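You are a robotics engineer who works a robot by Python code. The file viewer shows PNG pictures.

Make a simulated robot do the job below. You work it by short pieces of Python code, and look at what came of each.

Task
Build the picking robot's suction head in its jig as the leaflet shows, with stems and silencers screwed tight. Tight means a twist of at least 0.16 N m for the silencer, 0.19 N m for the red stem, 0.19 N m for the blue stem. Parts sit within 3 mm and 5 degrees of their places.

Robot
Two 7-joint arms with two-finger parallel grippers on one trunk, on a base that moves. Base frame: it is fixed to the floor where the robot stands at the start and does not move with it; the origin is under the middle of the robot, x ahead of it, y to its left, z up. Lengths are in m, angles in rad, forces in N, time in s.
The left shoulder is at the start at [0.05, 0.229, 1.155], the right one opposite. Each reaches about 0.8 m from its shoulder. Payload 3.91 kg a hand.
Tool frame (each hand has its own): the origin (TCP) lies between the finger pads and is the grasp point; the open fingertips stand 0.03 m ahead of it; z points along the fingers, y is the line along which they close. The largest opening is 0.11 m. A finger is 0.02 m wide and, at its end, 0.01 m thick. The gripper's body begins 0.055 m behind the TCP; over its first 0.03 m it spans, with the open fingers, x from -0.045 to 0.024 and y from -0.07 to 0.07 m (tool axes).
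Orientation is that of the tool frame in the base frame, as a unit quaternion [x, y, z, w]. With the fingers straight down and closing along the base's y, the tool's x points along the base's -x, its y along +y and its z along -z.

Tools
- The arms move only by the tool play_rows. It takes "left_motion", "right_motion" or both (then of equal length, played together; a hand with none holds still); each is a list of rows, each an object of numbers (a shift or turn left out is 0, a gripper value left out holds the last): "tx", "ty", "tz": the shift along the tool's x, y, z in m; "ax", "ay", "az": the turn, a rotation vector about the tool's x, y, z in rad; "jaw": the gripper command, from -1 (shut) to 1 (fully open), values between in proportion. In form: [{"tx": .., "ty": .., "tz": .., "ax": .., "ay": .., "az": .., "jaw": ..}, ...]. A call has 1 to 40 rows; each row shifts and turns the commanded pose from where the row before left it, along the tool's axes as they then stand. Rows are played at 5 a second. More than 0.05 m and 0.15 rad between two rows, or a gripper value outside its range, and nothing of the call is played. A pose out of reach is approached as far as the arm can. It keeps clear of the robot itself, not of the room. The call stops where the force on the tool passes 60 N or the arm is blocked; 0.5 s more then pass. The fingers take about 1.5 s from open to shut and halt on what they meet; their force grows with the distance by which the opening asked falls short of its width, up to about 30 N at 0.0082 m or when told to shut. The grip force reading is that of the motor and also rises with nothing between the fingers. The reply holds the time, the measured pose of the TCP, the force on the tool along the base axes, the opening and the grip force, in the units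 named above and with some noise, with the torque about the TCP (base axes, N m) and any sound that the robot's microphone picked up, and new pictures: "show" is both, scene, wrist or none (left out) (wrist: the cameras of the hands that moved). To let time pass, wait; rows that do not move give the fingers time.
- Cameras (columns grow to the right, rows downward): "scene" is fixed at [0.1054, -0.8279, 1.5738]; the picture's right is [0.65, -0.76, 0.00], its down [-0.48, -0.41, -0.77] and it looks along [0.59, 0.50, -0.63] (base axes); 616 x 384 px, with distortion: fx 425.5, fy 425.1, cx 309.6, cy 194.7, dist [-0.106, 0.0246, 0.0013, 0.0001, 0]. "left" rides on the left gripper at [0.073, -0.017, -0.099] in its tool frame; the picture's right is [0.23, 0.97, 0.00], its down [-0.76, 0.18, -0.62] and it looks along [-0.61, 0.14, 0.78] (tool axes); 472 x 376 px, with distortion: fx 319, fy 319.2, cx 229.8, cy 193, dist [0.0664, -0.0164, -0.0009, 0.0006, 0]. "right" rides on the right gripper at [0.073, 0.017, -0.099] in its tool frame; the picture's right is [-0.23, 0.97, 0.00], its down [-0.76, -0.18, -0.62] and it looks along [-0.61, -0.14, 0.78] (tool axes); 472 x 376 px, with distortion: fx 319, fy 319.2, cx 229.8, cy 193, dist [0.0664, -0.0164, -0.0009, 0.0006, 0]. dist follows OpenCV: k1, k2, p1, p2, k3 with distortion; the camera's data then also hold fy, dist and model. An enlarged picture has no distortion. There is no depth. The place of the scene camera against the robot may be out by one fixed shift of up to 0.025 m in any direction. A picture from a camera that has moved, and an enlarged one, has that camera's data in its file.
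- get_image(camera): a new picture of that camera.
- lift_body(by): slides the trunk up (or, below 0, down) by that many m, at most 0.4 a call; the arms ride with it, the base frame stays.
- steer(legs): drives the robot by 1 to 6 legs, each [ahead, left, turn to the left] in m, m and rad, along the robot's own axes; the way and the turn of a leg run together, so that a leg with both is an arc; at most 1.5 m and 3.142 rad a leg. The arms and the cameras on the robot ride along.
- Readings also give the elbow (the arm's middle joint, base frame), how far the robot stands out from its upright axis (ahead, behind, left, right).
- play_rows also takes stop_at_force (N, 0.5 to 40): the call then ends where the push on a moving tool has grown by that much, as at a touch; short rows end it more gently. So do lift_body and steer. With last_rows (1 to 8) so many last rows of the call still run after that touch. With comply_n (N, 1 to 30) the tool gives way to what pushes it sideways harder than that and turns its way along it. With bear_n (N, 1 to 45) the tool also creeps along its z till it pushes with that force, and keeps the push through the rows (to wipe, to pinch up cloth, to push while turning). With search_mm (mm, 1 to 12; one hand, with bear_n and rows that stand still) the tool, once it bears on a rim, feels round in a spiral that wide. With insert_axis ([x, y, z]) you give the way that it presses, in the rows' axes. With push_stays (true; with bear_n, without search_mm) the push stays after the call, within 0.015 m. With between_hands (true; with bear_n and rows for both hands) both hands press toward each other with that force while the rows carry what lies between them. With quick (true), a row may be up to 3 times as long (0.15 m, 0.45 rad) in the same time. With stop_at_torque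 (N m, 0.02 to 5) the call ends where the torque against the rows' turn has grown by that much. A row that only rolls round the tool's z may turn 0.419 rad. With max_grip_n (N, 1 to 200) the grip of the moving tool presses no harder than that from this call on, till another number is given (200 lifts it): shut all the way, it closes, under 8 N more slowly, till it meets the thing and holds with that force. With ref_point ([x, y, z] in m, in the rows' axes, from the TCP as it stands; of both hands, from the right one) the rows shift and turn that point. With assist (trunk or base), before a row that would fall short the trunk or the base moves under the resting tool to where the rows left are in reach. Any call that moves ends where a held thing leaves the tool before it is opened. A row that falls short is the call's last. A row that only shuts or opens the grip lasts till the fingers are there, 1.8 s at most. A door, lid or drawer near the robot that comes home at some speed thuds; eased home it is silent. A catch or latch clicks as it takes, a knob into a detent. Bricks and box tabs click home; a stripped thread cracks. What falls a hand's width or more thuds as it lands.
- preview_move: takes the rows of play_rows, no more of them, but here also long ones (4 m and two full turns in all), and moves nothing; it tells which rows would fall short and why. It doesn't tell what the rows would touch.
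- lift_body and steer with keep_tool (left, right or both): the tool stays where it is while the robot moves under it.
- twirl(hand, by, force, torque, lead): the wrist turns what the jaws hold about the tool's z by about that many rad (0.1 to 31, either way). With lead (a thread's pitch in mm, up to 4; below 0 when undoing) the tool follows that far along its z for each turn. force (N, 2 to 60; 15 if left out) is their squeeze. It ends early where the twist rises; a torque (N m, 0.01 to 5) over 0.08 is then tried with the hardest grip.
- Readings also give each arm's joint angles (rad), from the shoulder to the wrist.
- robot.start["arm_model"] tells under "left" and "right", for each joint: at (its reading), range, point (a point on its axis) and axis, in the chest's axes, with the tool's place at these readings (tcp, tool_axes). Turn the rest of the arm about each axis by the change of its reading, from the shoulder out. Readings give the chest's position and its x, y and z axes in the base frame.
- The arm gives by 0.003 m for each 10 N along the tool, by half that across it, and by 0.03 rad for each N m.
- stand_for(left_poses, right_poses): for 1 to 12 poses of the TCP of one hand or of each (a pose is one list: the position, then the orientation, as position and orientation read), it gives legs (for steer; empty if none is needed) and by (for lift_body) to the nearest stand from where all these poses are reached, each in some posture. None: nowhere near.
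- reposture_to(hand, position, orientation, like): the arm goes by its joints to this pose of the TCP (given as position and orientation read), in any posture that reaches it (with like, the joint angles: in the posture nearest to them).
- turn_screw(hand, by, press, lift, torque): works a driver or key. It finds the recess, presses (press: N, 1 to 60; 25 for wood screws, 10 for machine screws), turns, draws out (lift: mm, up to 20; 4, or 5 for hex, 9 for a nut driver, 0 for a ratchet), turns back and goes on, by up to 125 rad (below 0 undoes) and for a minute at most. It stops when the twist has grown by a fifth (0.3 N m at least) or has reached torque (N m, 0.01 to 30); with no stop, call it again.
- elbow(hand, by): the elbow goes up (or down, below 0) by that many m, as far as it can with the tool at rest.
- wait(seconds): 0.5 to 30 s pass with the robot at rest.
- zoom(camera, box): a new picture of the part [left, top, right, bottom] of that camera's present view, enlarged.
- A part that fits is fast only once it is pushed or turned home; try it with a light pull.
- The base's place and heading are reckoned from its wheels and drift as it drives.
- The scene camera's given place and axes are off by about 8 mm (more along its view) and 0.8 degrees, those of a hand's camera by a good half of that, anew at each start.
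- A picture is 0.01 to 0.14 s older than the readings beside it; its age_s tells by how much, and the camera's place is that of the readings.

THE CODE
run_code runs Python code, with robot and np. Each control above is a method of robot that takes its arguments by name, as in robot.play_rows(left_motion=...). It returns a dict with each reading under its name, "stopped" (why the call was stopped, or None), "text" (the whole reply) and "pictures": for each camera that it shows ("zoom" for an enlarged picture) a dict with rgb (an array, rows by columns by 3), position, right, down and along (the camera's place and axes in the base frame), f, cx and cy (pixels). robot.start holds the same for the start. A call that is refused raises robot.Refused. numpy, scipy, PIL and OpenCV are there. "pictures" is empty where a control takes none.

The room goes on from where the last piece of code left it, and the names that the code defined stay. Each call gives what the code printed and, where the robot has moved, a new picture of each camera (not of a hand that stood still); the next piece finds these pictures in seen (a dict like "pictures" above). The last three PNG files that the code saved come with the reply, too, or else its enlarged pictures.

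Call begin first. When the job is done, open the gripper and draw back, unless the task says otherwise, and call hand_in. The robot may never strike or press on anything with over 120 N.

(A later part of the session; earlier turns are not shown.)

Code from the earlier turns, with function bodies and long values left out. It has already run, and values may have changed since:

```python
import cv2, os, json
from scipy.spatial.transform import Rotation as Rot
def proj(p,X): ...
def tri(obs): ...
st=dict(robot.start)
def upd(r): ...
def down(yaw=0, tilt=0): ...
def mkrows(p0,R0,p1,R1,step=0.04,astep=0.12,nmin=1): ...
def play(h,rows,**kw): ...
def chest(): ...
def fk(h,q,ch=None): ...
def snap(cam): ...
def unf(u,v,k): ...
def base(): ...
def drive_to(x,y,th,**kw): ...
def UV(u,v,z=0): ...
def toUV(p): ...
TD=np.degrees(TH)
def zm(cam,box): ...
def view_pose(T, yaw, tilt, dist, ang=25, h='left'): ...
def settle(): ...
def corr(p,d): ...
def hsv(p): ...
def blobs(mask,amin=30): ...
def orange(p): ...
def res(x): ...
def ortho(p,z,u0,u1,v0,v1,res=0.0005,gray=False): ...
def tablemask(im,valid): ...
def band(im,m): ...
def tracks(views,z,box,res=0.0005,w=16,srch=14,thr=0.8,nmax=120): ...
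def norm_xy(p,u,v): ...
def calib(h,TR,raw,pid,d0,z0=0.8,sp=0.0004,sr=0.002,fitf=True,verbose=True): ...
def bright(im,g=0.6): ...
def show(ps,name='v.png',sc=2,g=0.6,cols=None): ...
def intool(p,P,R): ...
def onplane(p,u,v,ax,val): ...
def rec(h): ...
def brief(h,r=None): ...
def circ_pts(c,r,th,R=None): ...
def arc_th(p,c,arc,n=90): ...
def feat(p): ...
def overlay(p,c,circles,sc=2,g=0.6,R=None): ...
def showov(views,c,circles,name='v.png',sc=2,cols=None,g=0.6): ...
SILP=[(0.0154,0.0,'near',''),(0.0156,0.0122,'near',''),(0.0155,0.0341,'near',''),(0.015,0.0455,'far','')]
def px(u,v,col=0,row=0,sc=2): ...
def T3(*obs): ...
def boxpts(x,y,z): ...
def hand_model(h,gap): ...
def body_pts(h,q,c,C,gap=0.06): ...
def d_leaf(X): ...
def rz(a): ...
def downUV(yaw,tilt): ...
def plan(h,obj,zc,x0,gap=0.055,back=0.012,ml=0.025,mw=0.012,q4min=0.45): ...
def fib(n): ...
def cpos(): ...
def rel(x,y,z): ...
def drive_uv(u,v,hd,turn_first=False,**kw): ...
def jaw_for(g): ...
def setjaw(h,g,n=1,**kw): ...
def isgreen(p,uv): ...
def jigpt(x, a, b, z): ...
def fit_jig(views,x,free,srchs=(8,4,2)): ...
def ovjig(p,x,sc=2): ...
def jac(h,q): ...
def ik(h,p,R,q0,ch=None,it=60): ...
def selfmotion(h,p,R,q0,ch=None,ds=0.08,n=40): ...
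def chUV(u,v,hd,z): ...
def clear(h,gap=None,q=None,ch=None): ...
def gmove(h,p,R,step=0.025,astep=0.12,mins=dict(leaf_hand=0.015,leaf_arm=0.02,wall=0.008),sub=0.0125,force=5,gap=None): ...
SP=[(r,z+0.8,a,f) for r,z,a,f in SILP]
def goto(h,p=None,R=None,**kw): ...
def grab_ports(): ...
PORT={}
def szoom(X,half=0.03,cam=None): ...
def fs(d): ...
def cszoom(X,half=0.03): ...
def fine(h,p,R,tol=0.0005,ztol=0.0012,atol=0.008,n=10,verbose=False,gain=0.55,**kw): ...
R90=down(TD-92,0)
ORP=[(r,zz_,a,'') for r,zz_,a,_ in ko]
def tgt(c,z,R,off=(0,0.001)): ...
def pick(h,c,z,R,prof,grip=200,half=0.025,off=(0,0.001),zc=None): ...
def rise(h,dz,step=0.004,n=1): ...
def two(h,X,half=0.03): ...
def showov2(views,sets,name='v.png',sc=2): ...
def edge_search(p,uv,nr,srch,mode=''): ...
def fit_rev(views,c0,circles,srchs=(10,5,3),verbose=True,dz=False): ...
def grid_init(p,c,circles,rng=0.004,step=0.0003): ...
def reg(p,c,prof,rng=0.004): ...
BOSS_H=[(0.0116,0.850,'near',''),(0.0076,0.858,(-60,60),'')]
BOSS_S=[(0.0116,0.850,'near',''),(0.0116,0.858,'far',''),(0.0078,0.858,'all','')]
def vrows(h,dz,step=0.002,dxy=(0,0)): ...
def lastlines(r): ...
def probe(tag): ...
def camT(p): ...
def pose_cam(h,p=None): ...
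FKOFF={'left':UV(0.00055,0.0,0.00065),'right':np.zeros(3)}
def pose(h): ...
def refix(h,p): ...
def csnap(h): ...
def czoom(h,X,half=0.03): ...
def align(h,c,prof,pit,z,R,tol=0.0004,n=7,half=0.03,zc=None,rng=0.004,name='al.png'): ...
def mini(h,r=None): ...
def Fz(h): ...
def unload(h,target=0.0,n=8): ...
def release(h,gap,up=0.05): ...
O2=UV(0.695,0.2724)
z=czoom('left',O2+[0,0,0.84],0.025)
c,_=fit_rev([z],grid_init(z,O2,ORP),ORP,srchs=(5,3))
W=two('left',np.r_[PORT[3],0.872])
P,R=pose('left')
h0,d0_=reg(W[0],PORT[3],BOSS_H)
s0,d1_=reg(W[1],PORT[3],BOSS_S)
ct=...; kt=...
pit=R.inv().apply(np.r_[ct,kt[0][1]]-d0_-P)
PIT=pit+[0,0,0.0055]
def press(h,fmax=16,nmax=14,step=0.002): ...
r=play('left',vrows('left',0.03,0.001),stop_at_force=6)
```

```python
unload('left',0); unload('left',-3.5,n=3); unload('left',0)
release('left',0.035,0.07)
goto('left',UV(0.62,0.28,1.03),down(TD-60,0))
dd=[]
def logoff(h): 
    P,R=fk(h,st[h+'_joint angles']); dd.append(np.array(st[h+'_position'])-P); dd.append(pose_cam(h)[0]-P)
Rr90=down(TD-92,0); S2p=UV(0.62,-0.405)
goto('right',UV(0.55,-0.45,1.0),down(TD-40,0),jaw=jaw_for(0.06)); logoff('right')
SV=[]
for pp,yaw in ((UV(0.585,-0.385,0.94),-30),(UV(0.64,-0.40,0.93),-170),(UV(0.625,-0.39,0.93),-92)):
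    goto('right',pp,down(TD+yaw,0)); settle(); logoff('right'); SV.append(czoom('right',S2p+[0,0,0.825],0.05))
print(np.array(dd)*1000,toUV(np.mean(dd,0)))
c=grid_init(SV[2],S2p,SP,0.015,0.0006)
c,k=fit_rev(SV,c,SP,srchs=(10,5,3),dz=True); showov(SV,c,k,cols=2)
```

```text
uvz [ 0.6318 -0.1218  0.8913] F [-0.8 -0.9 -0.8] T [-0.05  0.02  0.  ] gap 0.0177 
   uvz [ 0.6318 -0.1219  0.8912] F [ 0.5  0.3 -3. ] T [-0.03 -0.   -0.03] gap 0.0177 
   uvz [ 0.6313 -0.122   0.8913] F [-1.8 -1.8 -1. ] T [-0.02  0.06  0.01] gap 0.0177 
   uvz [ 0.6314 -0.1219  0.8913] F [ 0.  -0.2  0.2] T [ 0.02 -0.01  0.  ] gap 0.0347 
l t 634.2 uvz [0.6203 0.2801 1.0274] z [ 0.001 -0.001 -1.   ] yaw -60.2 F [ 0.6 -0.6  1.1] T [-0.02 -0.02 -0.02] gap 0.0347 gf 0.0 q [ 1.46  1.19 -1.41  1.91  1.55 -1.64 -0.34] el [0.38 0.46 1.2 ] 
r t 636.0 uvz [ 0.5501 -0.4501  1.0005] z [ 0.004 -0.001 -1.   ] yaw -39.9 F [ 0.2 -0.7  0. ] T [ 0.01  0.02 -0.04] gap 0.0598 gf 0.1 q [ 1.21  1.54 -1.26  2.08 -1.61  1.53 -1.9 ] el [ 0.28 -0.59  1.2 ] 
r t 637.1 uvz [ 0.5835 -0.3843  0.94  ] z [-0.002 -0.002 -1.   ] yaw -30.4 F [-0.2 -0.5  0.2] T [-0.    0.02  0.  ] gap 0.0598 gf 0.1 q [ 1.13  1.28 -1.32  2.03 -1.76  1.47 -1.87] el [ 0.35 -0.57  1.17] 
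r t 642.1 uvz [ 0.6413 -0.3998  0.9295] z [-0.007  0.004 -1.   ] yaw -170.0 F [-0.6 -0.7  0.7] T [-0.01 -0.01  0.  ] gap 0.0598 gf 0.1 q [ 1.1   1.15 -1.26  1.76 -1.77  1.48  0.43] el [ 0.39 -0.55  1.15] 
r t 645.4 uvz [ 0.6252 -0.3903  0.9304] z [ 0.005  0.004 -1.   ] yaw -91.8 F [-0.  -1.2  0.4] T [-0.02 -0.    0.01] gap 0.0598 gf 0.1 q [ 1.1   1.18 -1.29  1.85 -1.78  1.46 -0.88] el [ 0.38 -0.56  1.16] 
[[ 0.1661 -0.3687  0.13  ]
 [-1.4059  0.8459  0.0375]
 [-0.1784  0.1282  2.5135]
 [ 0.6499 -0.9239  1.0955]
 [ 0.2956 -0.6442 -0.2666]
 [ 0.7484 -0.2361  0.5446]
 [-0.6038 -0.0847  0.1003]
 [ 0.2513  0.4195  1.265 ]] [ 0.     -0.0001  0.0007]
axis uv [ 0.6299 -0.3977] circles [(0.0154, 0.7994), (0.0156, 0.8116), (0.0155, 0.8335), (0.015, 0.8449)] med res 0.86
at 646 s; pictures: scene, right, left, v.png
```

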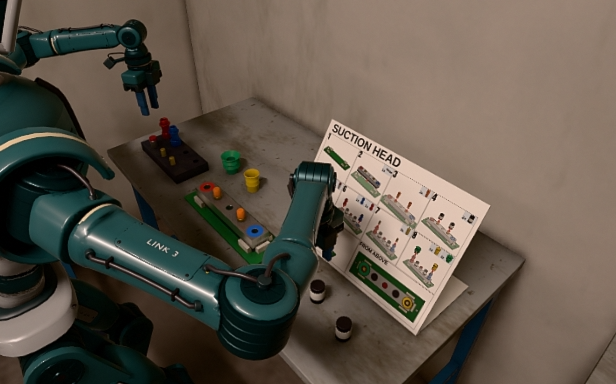

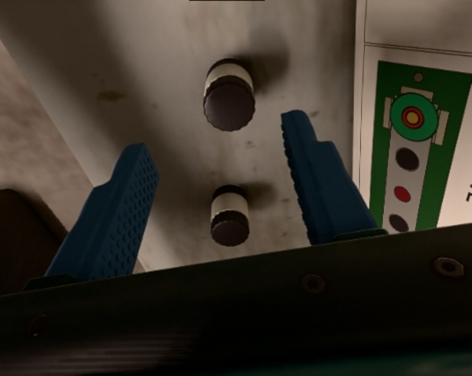

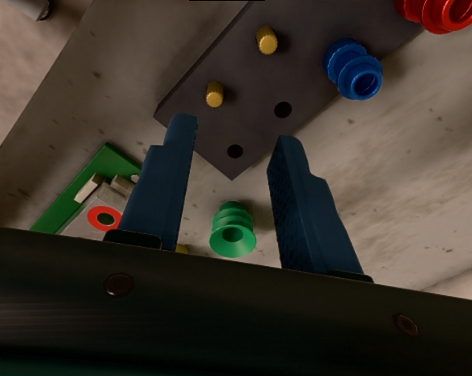

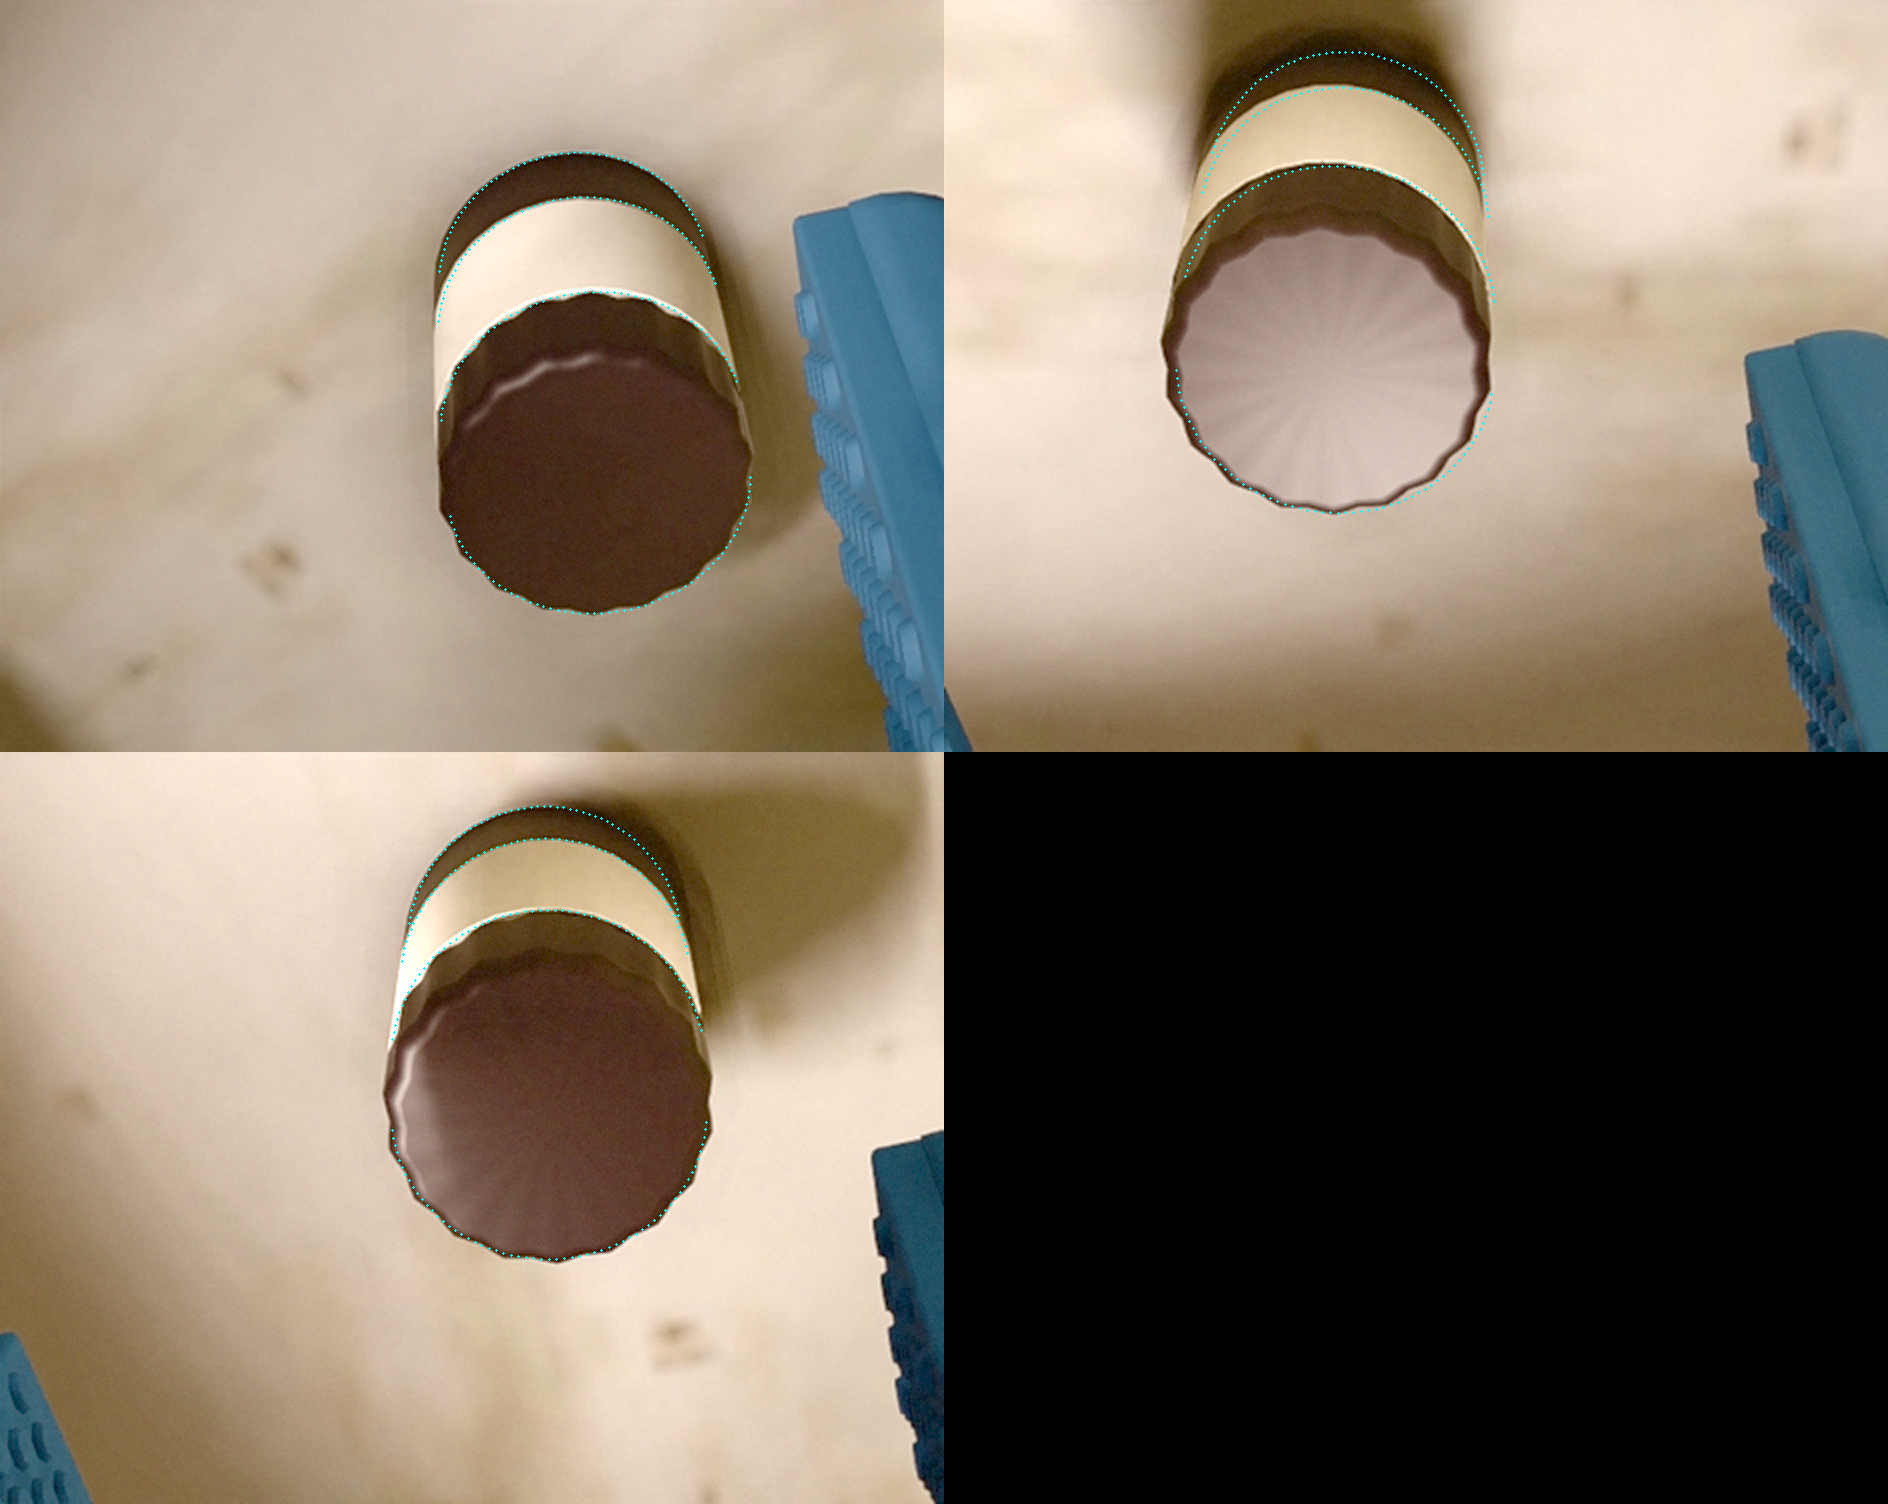

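```python
FKOFF['right']=np.array([0,0,0.0007])
setjaw('right',0.05)
goto('right',np.r_[c,0.89],Rr90,step=0.015,quiet=True)
GS=pick('right',c,0.852,Rr90,SP[1:],half=0.035,off=(0,0))
rise('right',0.03,step=0.006)
goto('right',UV(0.63,-0.39,0.98),Rr90,step=0.02,quiet=True)
goto('right',np.r_[PORT[1],0.98],Rr90,step=0.03)
goto('right',np.r_[PORT[1],0.94],Rr90,step=0.01); settle(); P,R=pose('right')
CART=[(0.0116,0.850,'near',''),(0.0096,0.858,(-50,50),'')]
im=czoom('right',np.r_[PORT[1],0.885],0.035)
c1,_=fit_rev([im],grid_init(im,PORT[1],CART),CART,srchs=(4,3))
dz=P[2]-GS[1][2]; SPh=[(r,z+dz,a,f) for r,z,a,f in SP]
cs,ks=fit_rev([im],P,SPh[:3],srchs=(12,6,3)); PIT=R.inv().apply(np.r_[cs,0.8+dz]-P); print('in tool',PIT)
showov2([im,cszoom(np.r_[PORT[1],0.88],0.05)],[(c1,CART),(cs,ks)])
```

```text
(2, array([-0. ,  0.2, -0.3]), array([ 4.4, -3.6,  0.8]))
before grip, in tool [ 0.0002 -0.0001  0.0223]
r t 652.1 uvz [ 0.63   -0.3979  0.8523] z [ 0.005  0.003 -1.   ] yaw -92.0 F [-0.2 -0.4  0.6] T [ 0.03  0.01 -0.02] gap 0.0309 gf 29.9 q [ 0.98  1.12 -1.34  1.72 -1.87  1.31 -0.92] el [ 0.38 -0.55  1.12] 
after grip, in tool [ 0.0002 -0.      0.0223]
r t 653.8 uvz [ 0.6305 -0.3979  0.8825] z [ 0.006  0.004 -1.   ] yaw -92.0 F [ 0.1 -0.6  0. ] T [0. 0. 0.] gap 0.0309 gf 30.0 q [ 1.03  1.15 -1.31  1.77 -1.83  1.38 -0.91] el [ 0.38 -0.55  1.13] 
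r t 658.3 uvz [ 0.6371 -0.0077  0.9803] z [-0.001  0.005 -1.   ] yaw -92.0 F [0.1 0.6 0.3] T [ 0.02 -0.01 -0.03] gap 0.0309 gf 30.4 q [ 1.31  0.12 -1.36  1.51 -1.85  1.72 -0.19] el [ 0.55 -0.29  1.13] 
r t 659.6 uvz [ 0.6342 -0.0094  0.9399] z [ 0.004 -0.    -1.   ] yaw -92.0 F [-0.2  0.2 -0.4] T [ 0.03 -0.01  0.01] gap 0.0309 gf 30.0 q [ 1.25  0.12 -1.41  1.5  -1.9   1.66 -0.19] el [ 0.55 -0.29  1.1 ] 
axis uv [ 0.6359 -0.0116] circles [(0.0116, 0.85), (0.0096, 0.858)] med res 0.46
axis uv [ 0.6344 -0.0093] circles [(0.0154, 0.8877), (0.0156, 0.8999), (0.0155, 0.9218)] med res 0.63
in tool [ 0.0002 -0.0001  0.0523]
at 660 s; pictures: scene, right, pick.png, v.png
```

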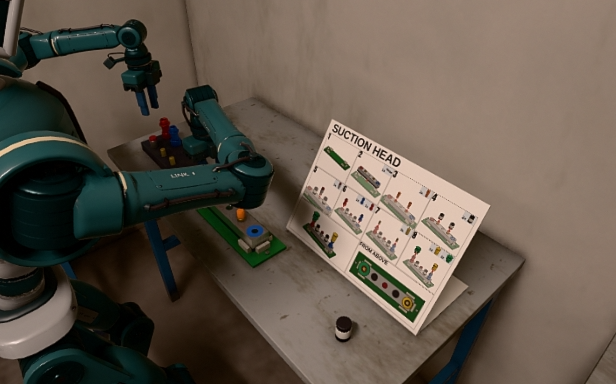

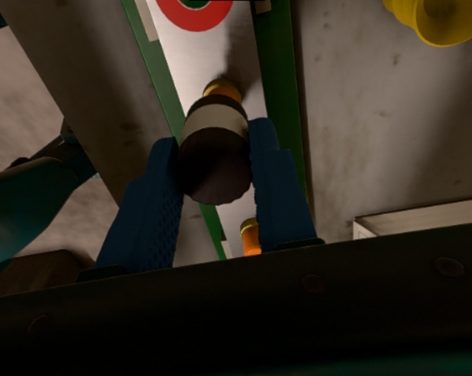

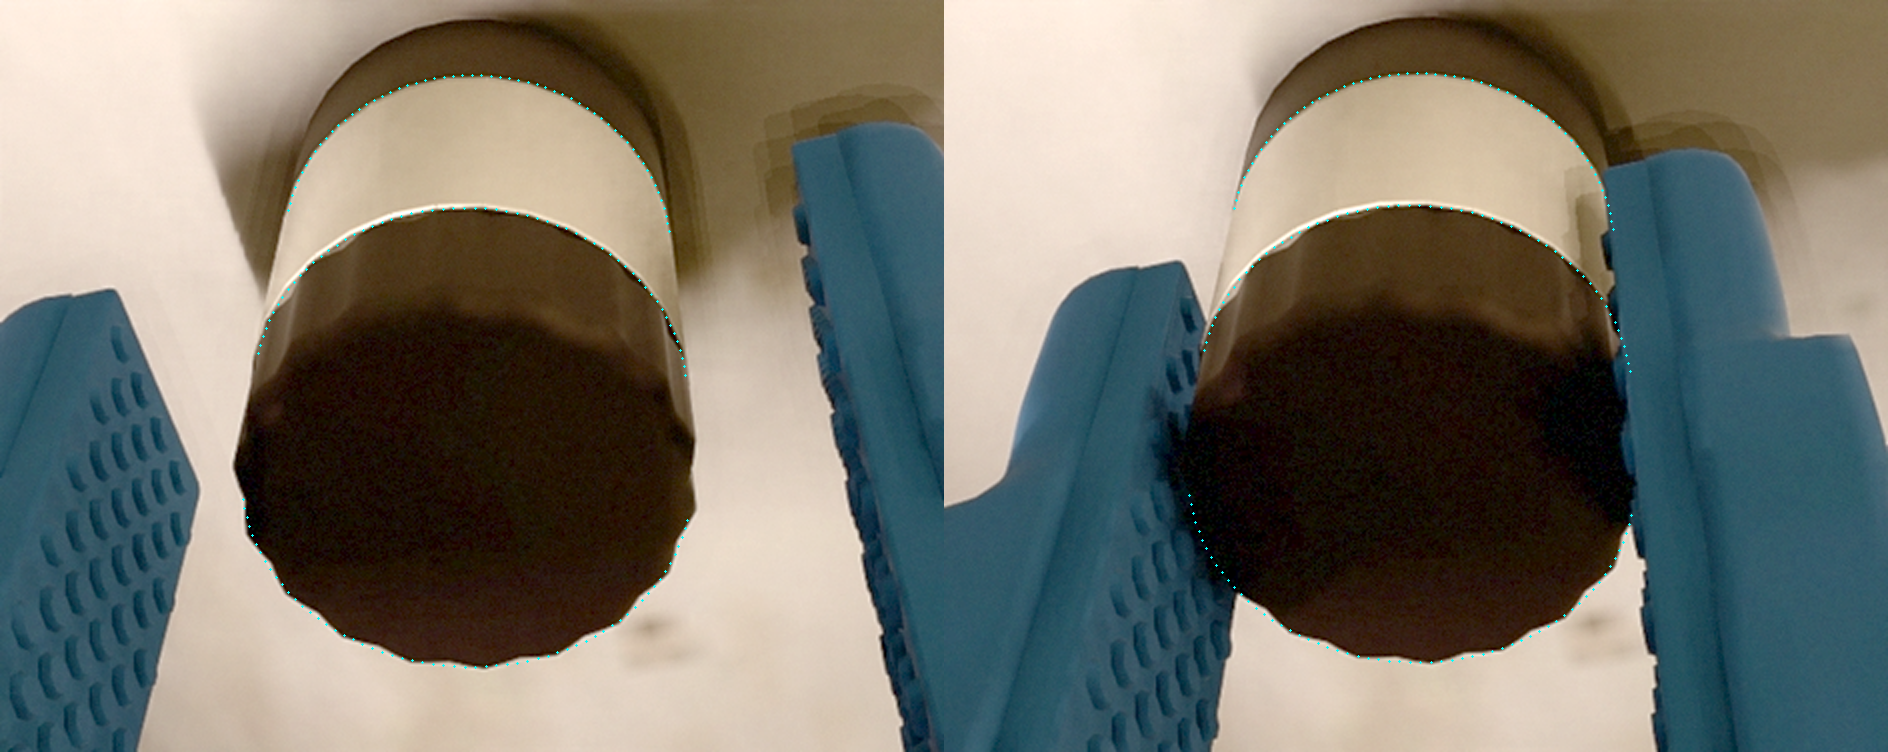

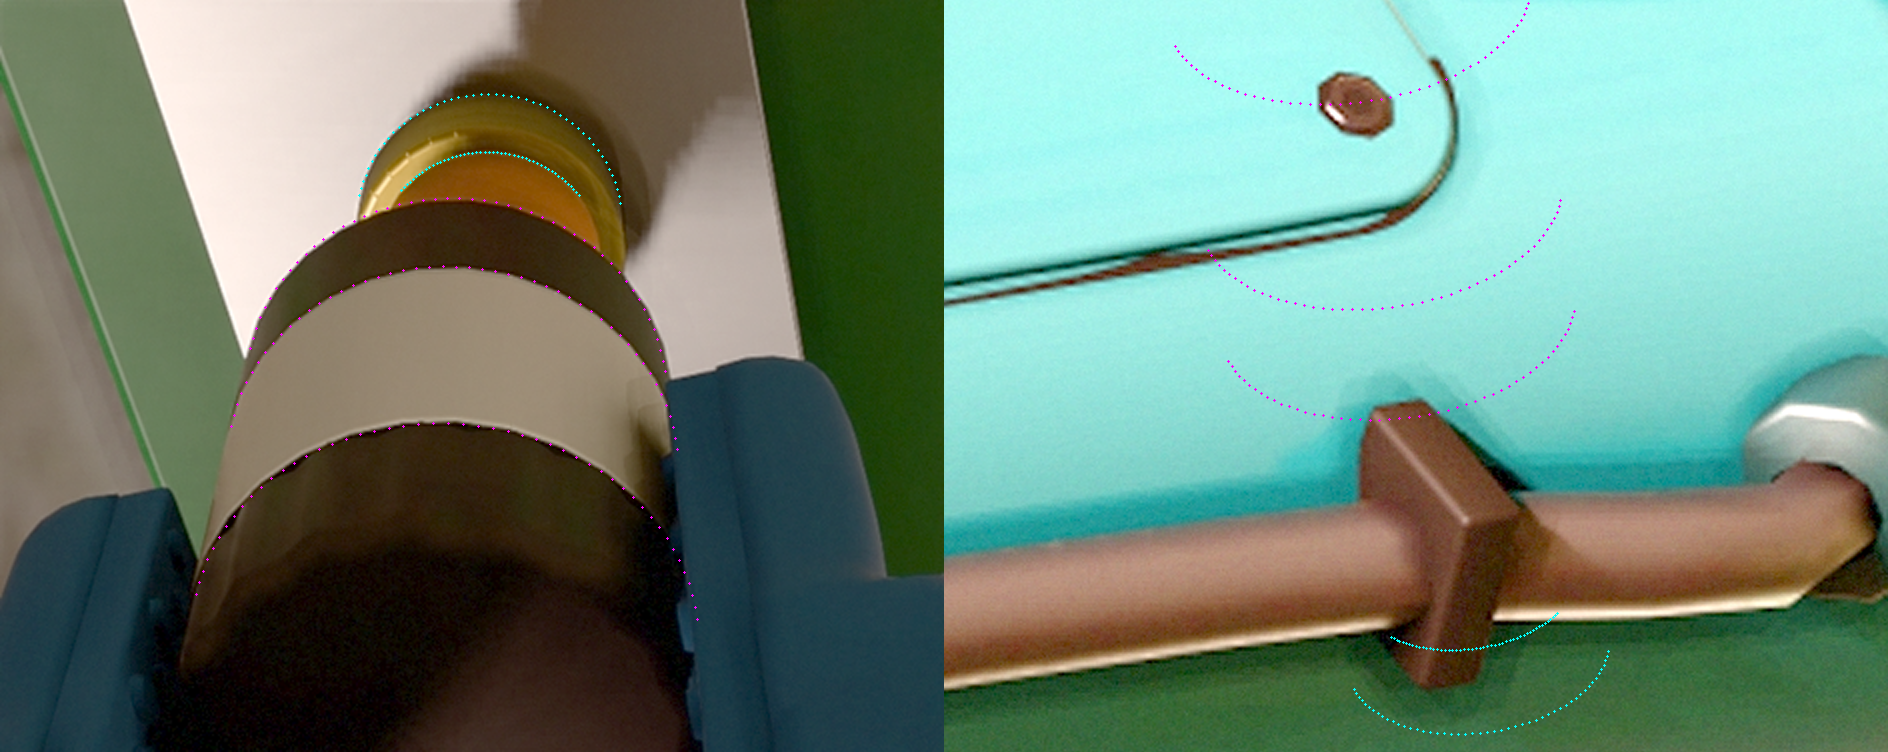

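```python
goto('left',UV(0.60,0.21,0.955),down(TD-85,-32),jaw=1,step=0.025); settle()
def side(X,half=0.035,h='left'): return czoom(h,X,half)
def align(h,c,prof,pit,z,R,tol=0.0004,n=7,half=0.03,zc=None,rng=0.004,name='al.png',obs=None):
    c=np.array(c[:2]); pit=np.array(pit)
    for i in range(n+1):
        settle(); P,Rr=pose(h); im=czoom(h,np.r_[c,zc or prof[0][1]+0.008],half)
        c1,_=fit_rev([im],grid_init(im,c,prof,rng),prof,srchs=(4,3),verbose=False); rs=fit_rev.res
        part=P+Rr.apply(pit); e=np.r_[c1-part[:2],z-P[2]]; a=(Rr.inv()*R).as_rotvec()
        print('  port',toUV(np.r_[c1,0])[:2],'res %.2f'%rs,'err mm',(toUV(e)*1000).round(1),'mrad',(a*1000).round(0))
        if i==n or (np.linalg.norm(e[:2])<tol and abs(e[2])<0.0015 and np.linalg.norm(a[:2])<0.01): break
        a=a*(0.8 if np.linalg.norm(a[:2])>0.006 else 0)*[1,1,0]
        R1=Rr*Rot.from_rotvec(a); P1=part+e*(0.9 if np.linalg.norm(e[:2])>0.0012 else 0.7)-R1.apply(pit)
        r=play(h,mkrows(P,Rr,P1,R1,0.005,0.05),stop_at_force=5)
        if r['stopped']: print(r['stopped']); break
    X=np.r_[c,zc or prof[0][1]+0.008]
    showov2([im,czoom(obs,X,half) if obs else cszoom(X,half*1.35)],[(c1,prof)],name)
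    return c1,e
c1,e=align('right',PORT[1],CART,PIT,0.936,Rr90,zc=0.875,half=0.035,obs='left')
```

```text
l t 661.7 uvz [0.6006 0.2101 0.9559] z [ 0.052 -0.528 -0.848] yaw -84.6 F [ 0.  -0.1  0.6] T [-0.02 -0.    0.  ] gap 0.1101 gf 0.1 q [ 1.17  1.3  -1.4   1.95  1.86 -1.06 -0.99] el [0.34 0.47 1.17] 
  port [ 0.6358 -0.0116] res 0.45 err mm [ 1.5 -2.4 -4. ] mrad [4. 0. 2.]
  port [ 0.6358 -0.0118] res 0.48 err mm [ 0.7 -0.4 -0.7] mrad [5. 2. 1.]
  port [ 0.6364 -0.0122] res 0.54 err mm [-0.8 -0.4 -0.4] mrad [4. 1. 2.]
  port [ 0.6358 -0.0118] res 0.54 err mm [0.1 0.6 0.9] mrad [-2.  8.  0.]
  port [ 0.636  -0.0118] res 0.56 err mm [-0.1  0.3 -0.4] mrad [4. 2. 2.]
at 667 s; pictures: scene, right, left, al.png
```

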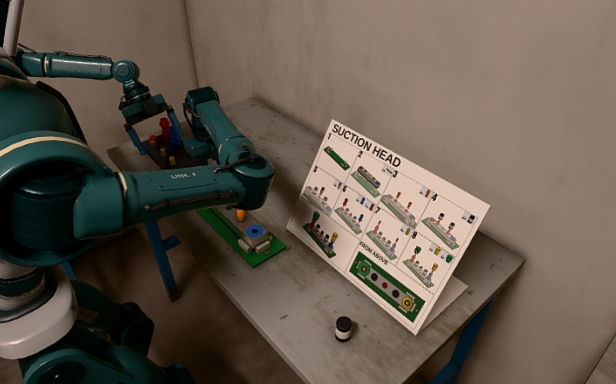

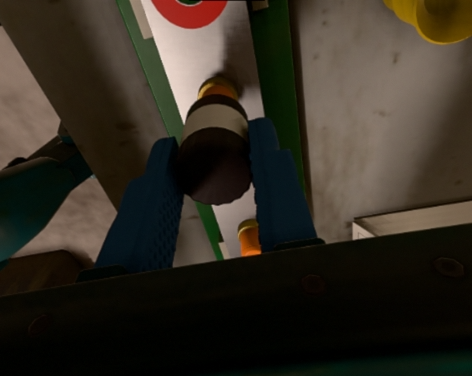

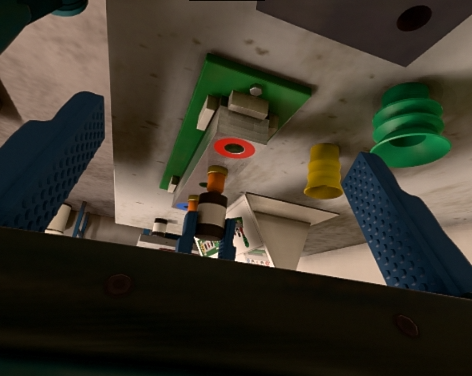

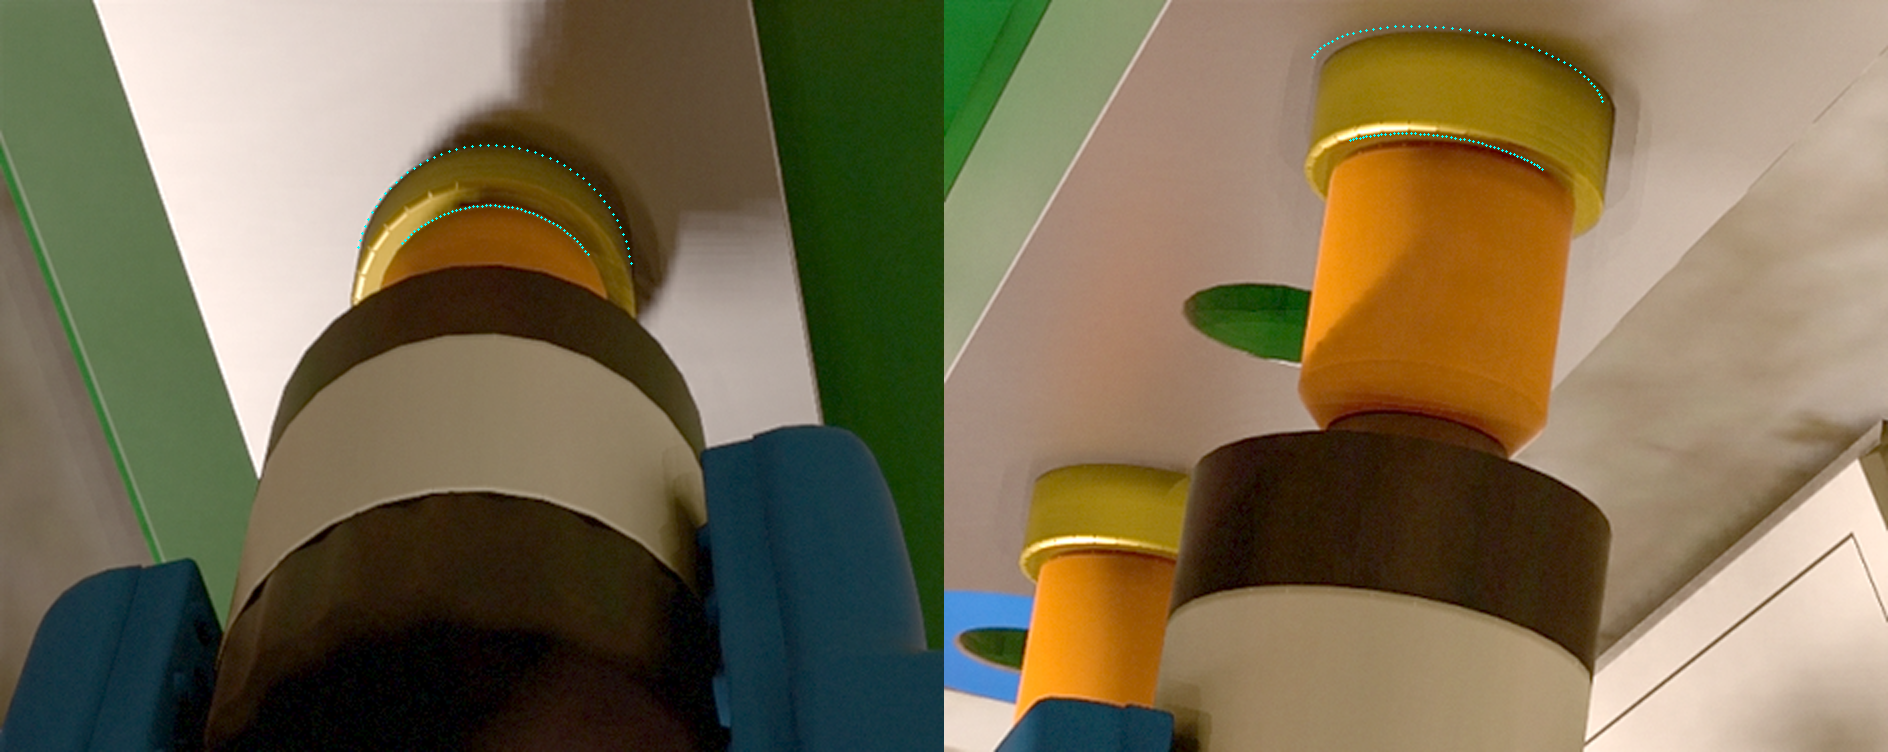

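```python
def look(X,half=0.03,hs=('left',),name='v.png'):
    ims=[czoom(h,X,half)['rgb'][::-1,::-1] for h in hs]; show(ims,name)
r=play('right',vrows('right',0.036,0.001),stop_at_force=4); mini('right',r); brief('right')
print('bottom z',(pose('right')[0]+pose('right')[1].apply(PIT))[2])
look(np.r_[PORT[1],0.865],0.03,('left','right'))
```

```text
uvz [ 0.6366 -0.0116  0.9088] F [0.2 0.  1.5] T [-0.    0.02 -0.02] gap 0.0309 stopped in row 31 (right hand): the force on the tool changed by as much as was asked; the commanded pose now lies on the row's line, as far along as the tool got
r t 673.6 uvz [ 0.6366 -0.0116  0.9088] z [ 0.004 -0.002 -1.   ] yaw -91.9 F [0.2 0.  1.5] T [-0.    0.02 -0.02] gap 0.0309 gf 30.0 q [ 1.21  0.13 -1.45  1.47 -1.94  1.6  -0.22] el [ 0.55 -0.3   1.1 ] STOP: stopped in row 31 (right hand): the force on the tool changed by as much as was asked; the commanded pose now lies on the row's line, as far along as the tool got
bottom z 0.8565347277739633
at 674 s; pictures: scene, right, v.png
```

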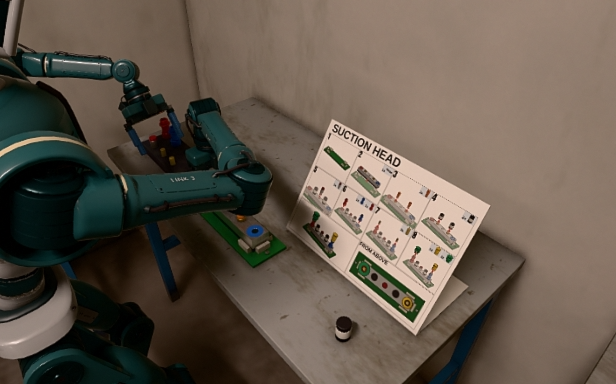

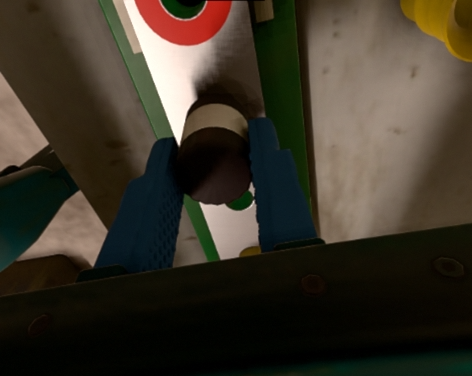

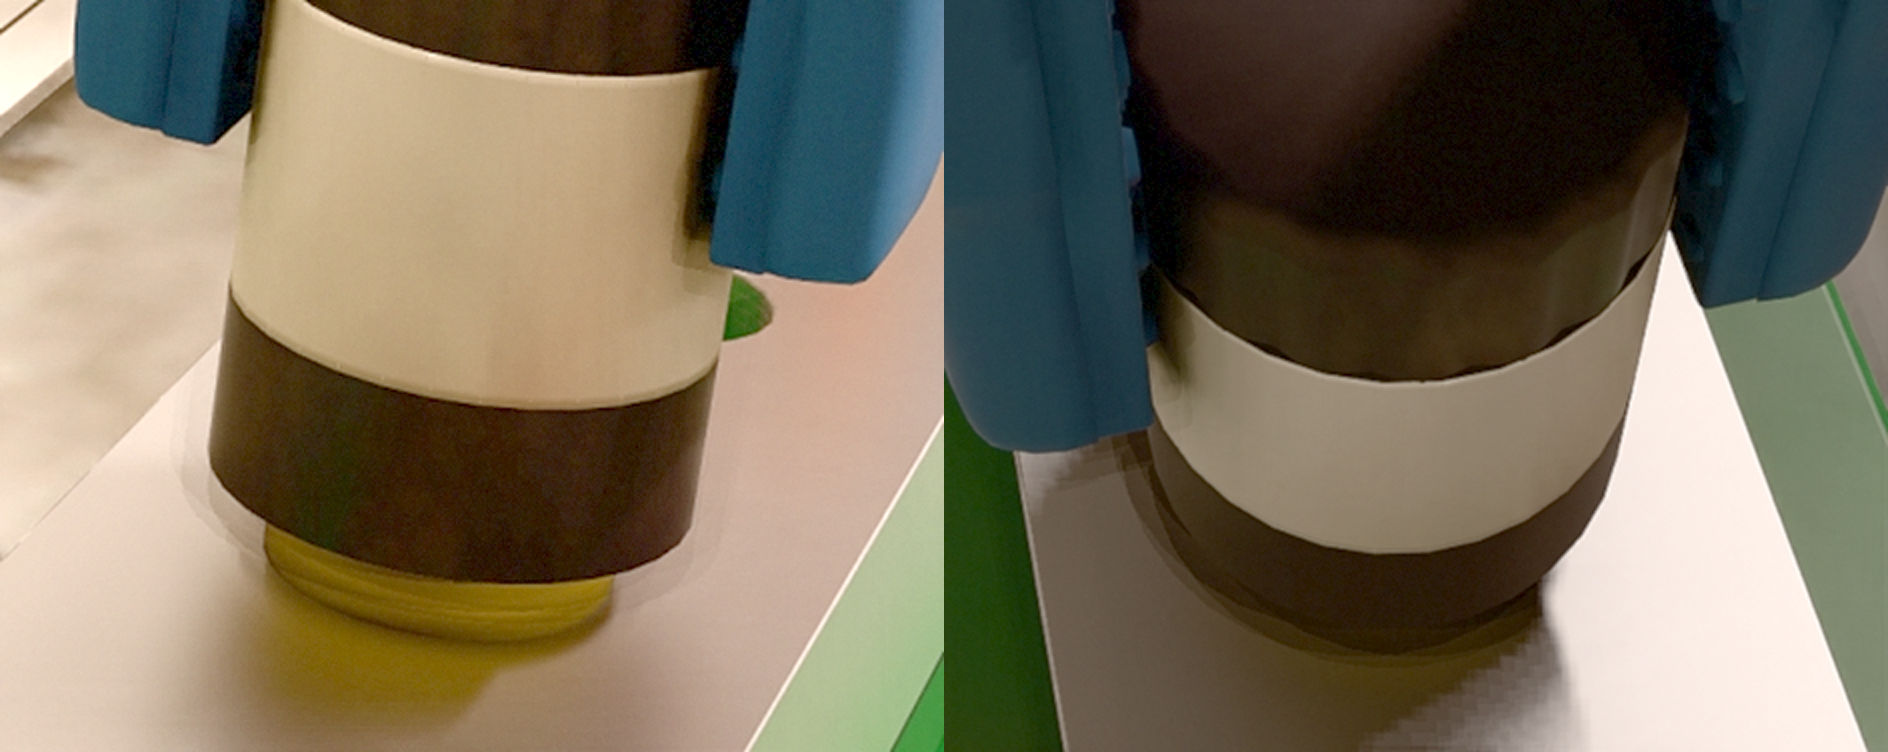

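```python
def silz(c,z0,h='left'):
    im=czoom(h,np.r_[c,0.87],0.035); prof=[(r,z+z0,a,f) for r,z,a,f in SILP[1:3]]
    im2,d=im,0
    cc,k=fit_rev([im],c,prof,srchs=(20,10,4),dz=True,verbose=False); return im,cc,k
def zfit(im,c,prof,rng=0.008):
    # height of a known profile on a known vertical axis (lateral shift allowed)
    best=[]
    F=feat(im); gx=cv2.Sobel(F,cv2.CV_32F,1,0); gy=cv2.Sobel(F,cv2.CV_32F,0,1); lat=np.cross(im['along'],[0,0,1]); lat/=np.linalg.norm(lat)
    for dl_ in np.arange(-0.0015,0.0016,0.0003):
      for dz in np.arange(-rng,rng,0.0001):
        s=0
        for cc in prof:
            ce=np.r_[c[:2],cc[1]+dz]+lat*dl_; th=arc_th(im,ce,cc[2],40); a=proj(im,circ_pts(ce,cc[0],th)).astype(np.float32)
            s+=np.sqrt(np.linalg.norm(cv2.remap(gy,a[:,:1],a[:,1:],cv2.INTER_LINEAR),axis=2)).mean()
        best.append((s,dz,dl_))
    return max(best)[1:]
SILE=[(0.0156,0.0,(-60,60),''),(0.0156,0.0122,(-60,60),''),(0.0155,0.0341,(-40,40),'')]
PORT[1]=UV(0.6362,-0.0113)[:2]
def silh(c,z0=0.853):
    im=czoom('left',np.r_[c,0.87],0.035); dz,dl_=zfit(im,c,[(r,z+z0,a,f) for r,z,a,f in SILE],0.006); print('   silencer bottom seen at %.4f lateral %.4f'%(z0+dz,dl_)); return z0+dz
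silh(PORT[1])
for i in range(2):
    r=play('right',[{'az':0.2}]*7,bear_n=4,stop_at_torque=0.1); mini('right',r); silh(PORT[1])
brief('right')
```

```text
silencer bottom seen at 0.8565 lateral -0.0006
   uvz [ 0.6362 -0.0116  0.9082] F [ 0.5 -0.3  3. ] T [0.04 0.02 0.04] gap 0.0309 
   silencer bottom seen at 0.8557 lateral -0.0006
   uvz [ 0.6364 -0.0117  0.9077] F [1.2 3.5 2.4] T [-0.12  0.02  0.01] gap 0.0309 
   silencer bottom seen at 0.8562 lateral -0.0009
r t 677.3 uvz [ 0.6364 -0.0117  0.9077] z [-0.002  0.001 -1.   ] yaw 107.8 F [1.2 3.5 2.4] T [-0.12  0.02  0.01] gap 0.0309 gf 29.6 q [ 0.96  0.06 -1.13  1.46 -2.24  1.83  2.44] el [ 0.51 -0.27  1.03]
at 677 s; pictures: scene, right, 1043_zoom.png, 1046_zoom.png, 1049_zoom.png
```

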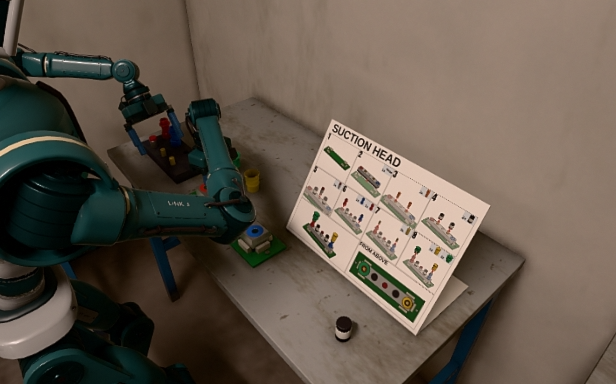

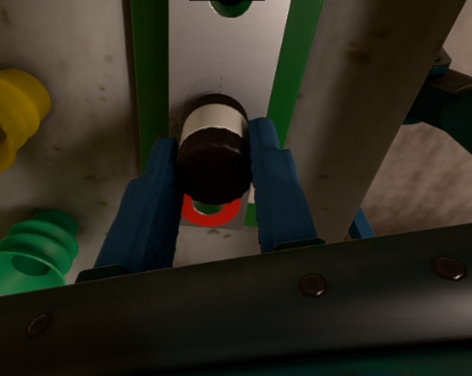

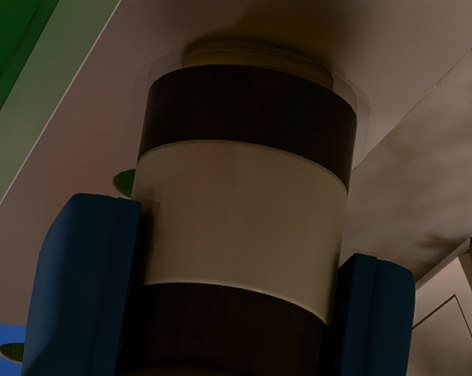

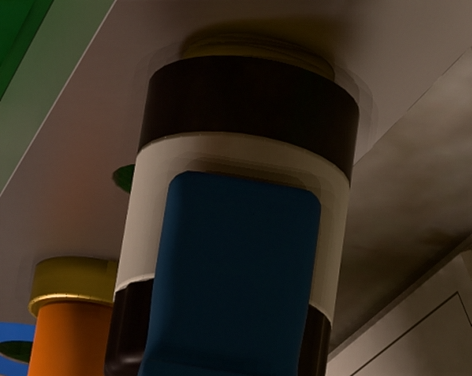

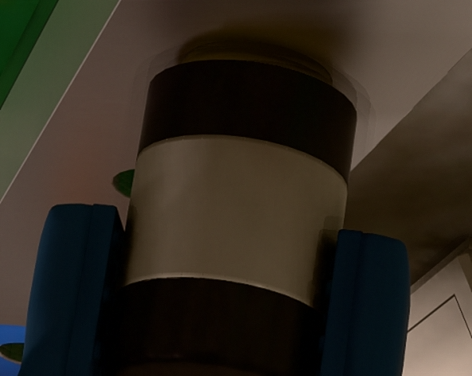

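```python
OBS=czoom('left',np.r_[PORT[1],0.865],0.04); 
def obsbox(X,half):
    p=csnap('left'); u,v=proj(p,X); d=(np.array(X)-p['position'])@p['along']; w=max(half/d*319,20); hh=w*376/472; return [u-w,v-hh,u+w,v+hh]
BOX=obsbox(np.r_[PORT[1],0.868],0.035); REF=refix('left',zm('left',BOX))
def obs():
    q=dict(REF); q.pop('_f',None); q['rgb']=zm('left',BOX)['rgb']; return q
def silh(c,z0=0.853):
    im=obs(); dz,dl_=zfit(im,c,[(r,z+z0,a,f) for r,z,a,f in SILE[:2]],0.006); print('   silencer bottom seen at %.4f lateral %.4f'%(z0+dz,dl_)); return im
a=silh(PORT[1])
r=upd(robot.elbow(hand='right',by=0.08)); mini('right',r)
r=upd(robot.twirl(hand='right',by=6.28,force=15,torque=0.07,lead=1.5)); mini('right',r); brief('right')
b=silh(PORT[1]); show([a['rgb'][::-1,::-1],b['rgb'][::-1,::-1]])
```

```text
silencer bottom seen at 0.8562 lateral -0.0009
   uvz [ 0.6364 -0.0114  0.9077] F [2.2 1.4 3.8] T [ 0.01  0.02 -0.03] gap 0.0309 
   uvz [ 0.6369 -0.0119  0.9057] F [0.  0.  0.4] T [0.03 0.01 0.02] gap 0.0479 fingers rolled: 6.283 | strokes: 3
r t 705.5 uvz [ 0.6369 -0.0119  0.9057] z [-0.002  0.001 -1.   ] yaw 107.8 F [0.  0.  0.4] T [0.03 0.01 0.02] gap 0.0479 gf 0.0 q [ 1.23  0.13 -1.49  1.46 -1.91  1.57  2.58] el [ 0.54 -0.3   1.1 ] 
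   silencer bottom seen at 0.8540 lateral -0.0012
at 706 s; pictures: scene, right, v.png
```

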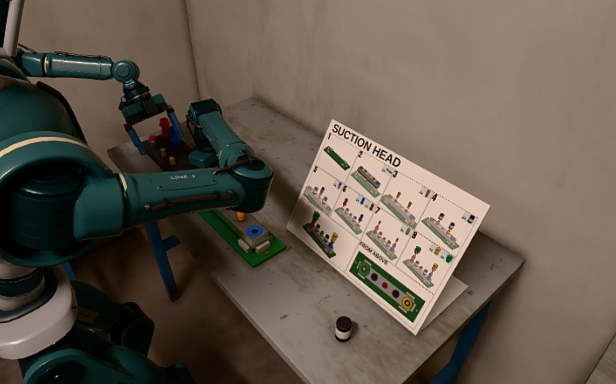

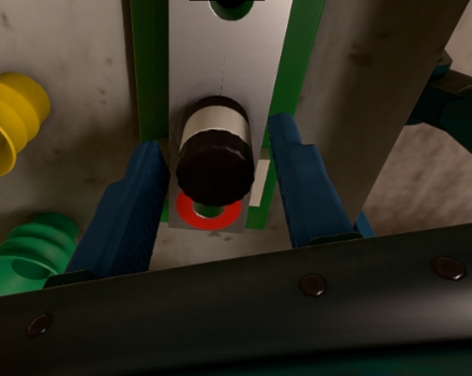

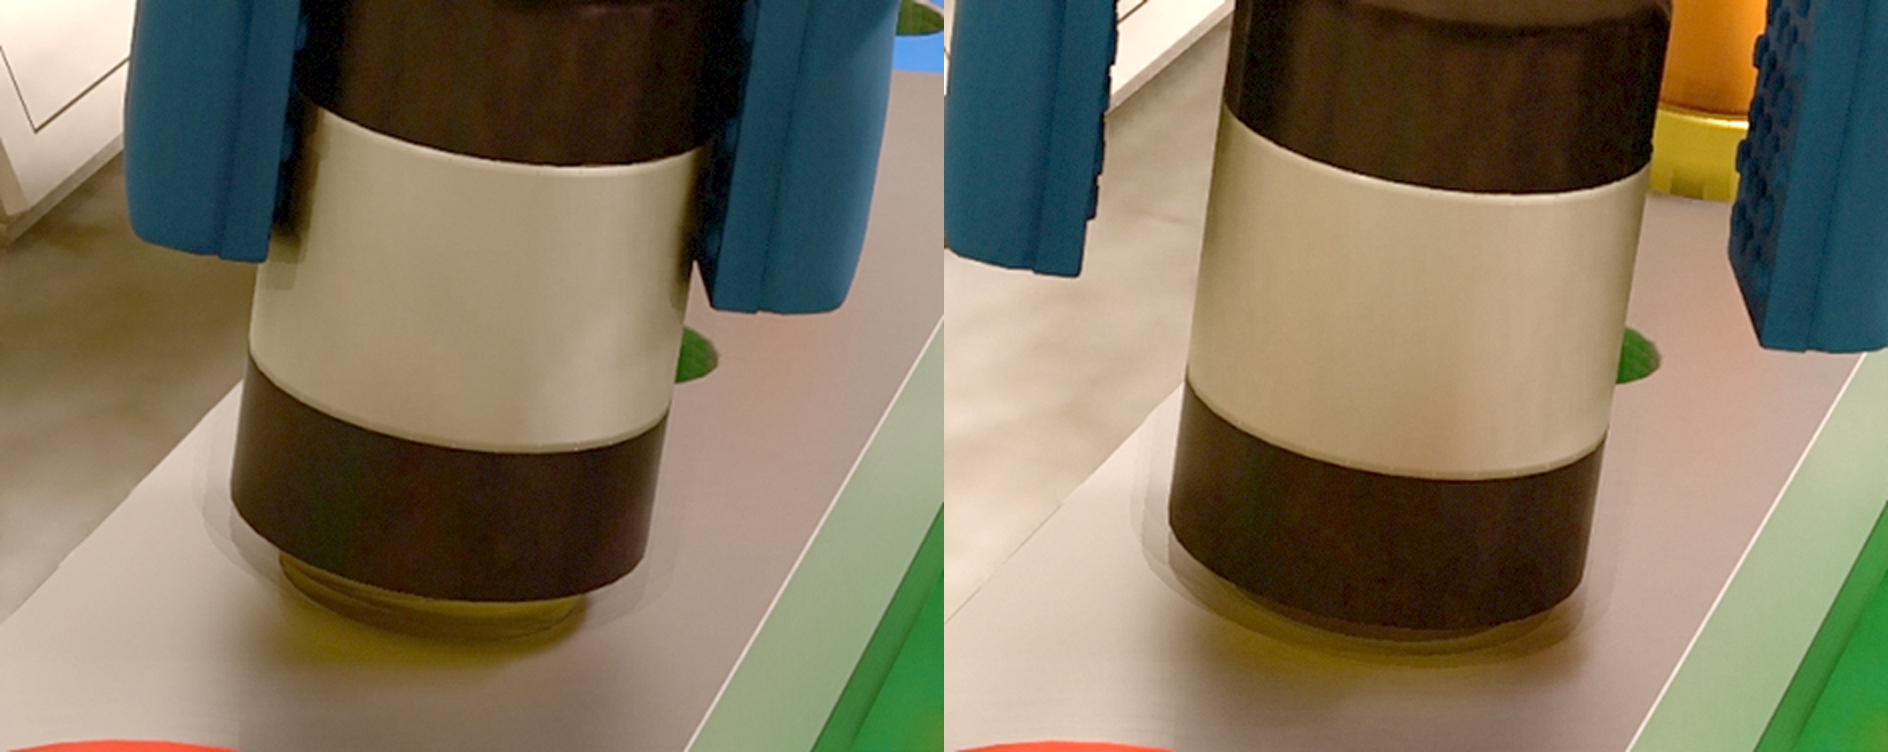

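```python
r=upd(robot.twirl(hand='right',by=16,force=15,torque=0.07,lead=2.1)); mini('right',r); brief('right')
b=silh(PORT[1]); show([b['rgb'][::-1,::-1]])
```

```text
uvz [ 0.6366 -0.0113  0.9019] F [-0.4 -0.6  1.1] T [ 0.   -0.01  0.  ] gap 0.0478 fingers rolled: 8.919 | strokes: 5 | stopped: the twist at the wrist rose to the torque asked for
r t 752.4 uvz [ 0.6366 -0.0113  0.9019] z [ 0.005  0.001 -1.   ] yaw 166.1 F [-0.4 -0.6  1.1] T [ 0.   -0.01  0.  ] gap 0.0478 gf 0.1 q [ 1.28  0.13 -1.56  1.46 -1.86  1.51  1.59] el [ 0.55 -0.3   1.11] STOP: the twist at the wrist rose to the torque asked for
   silencer bottom seen at 0.8510 lateral -0.0009
at 752 s; pictures: scene, right, v.png
```

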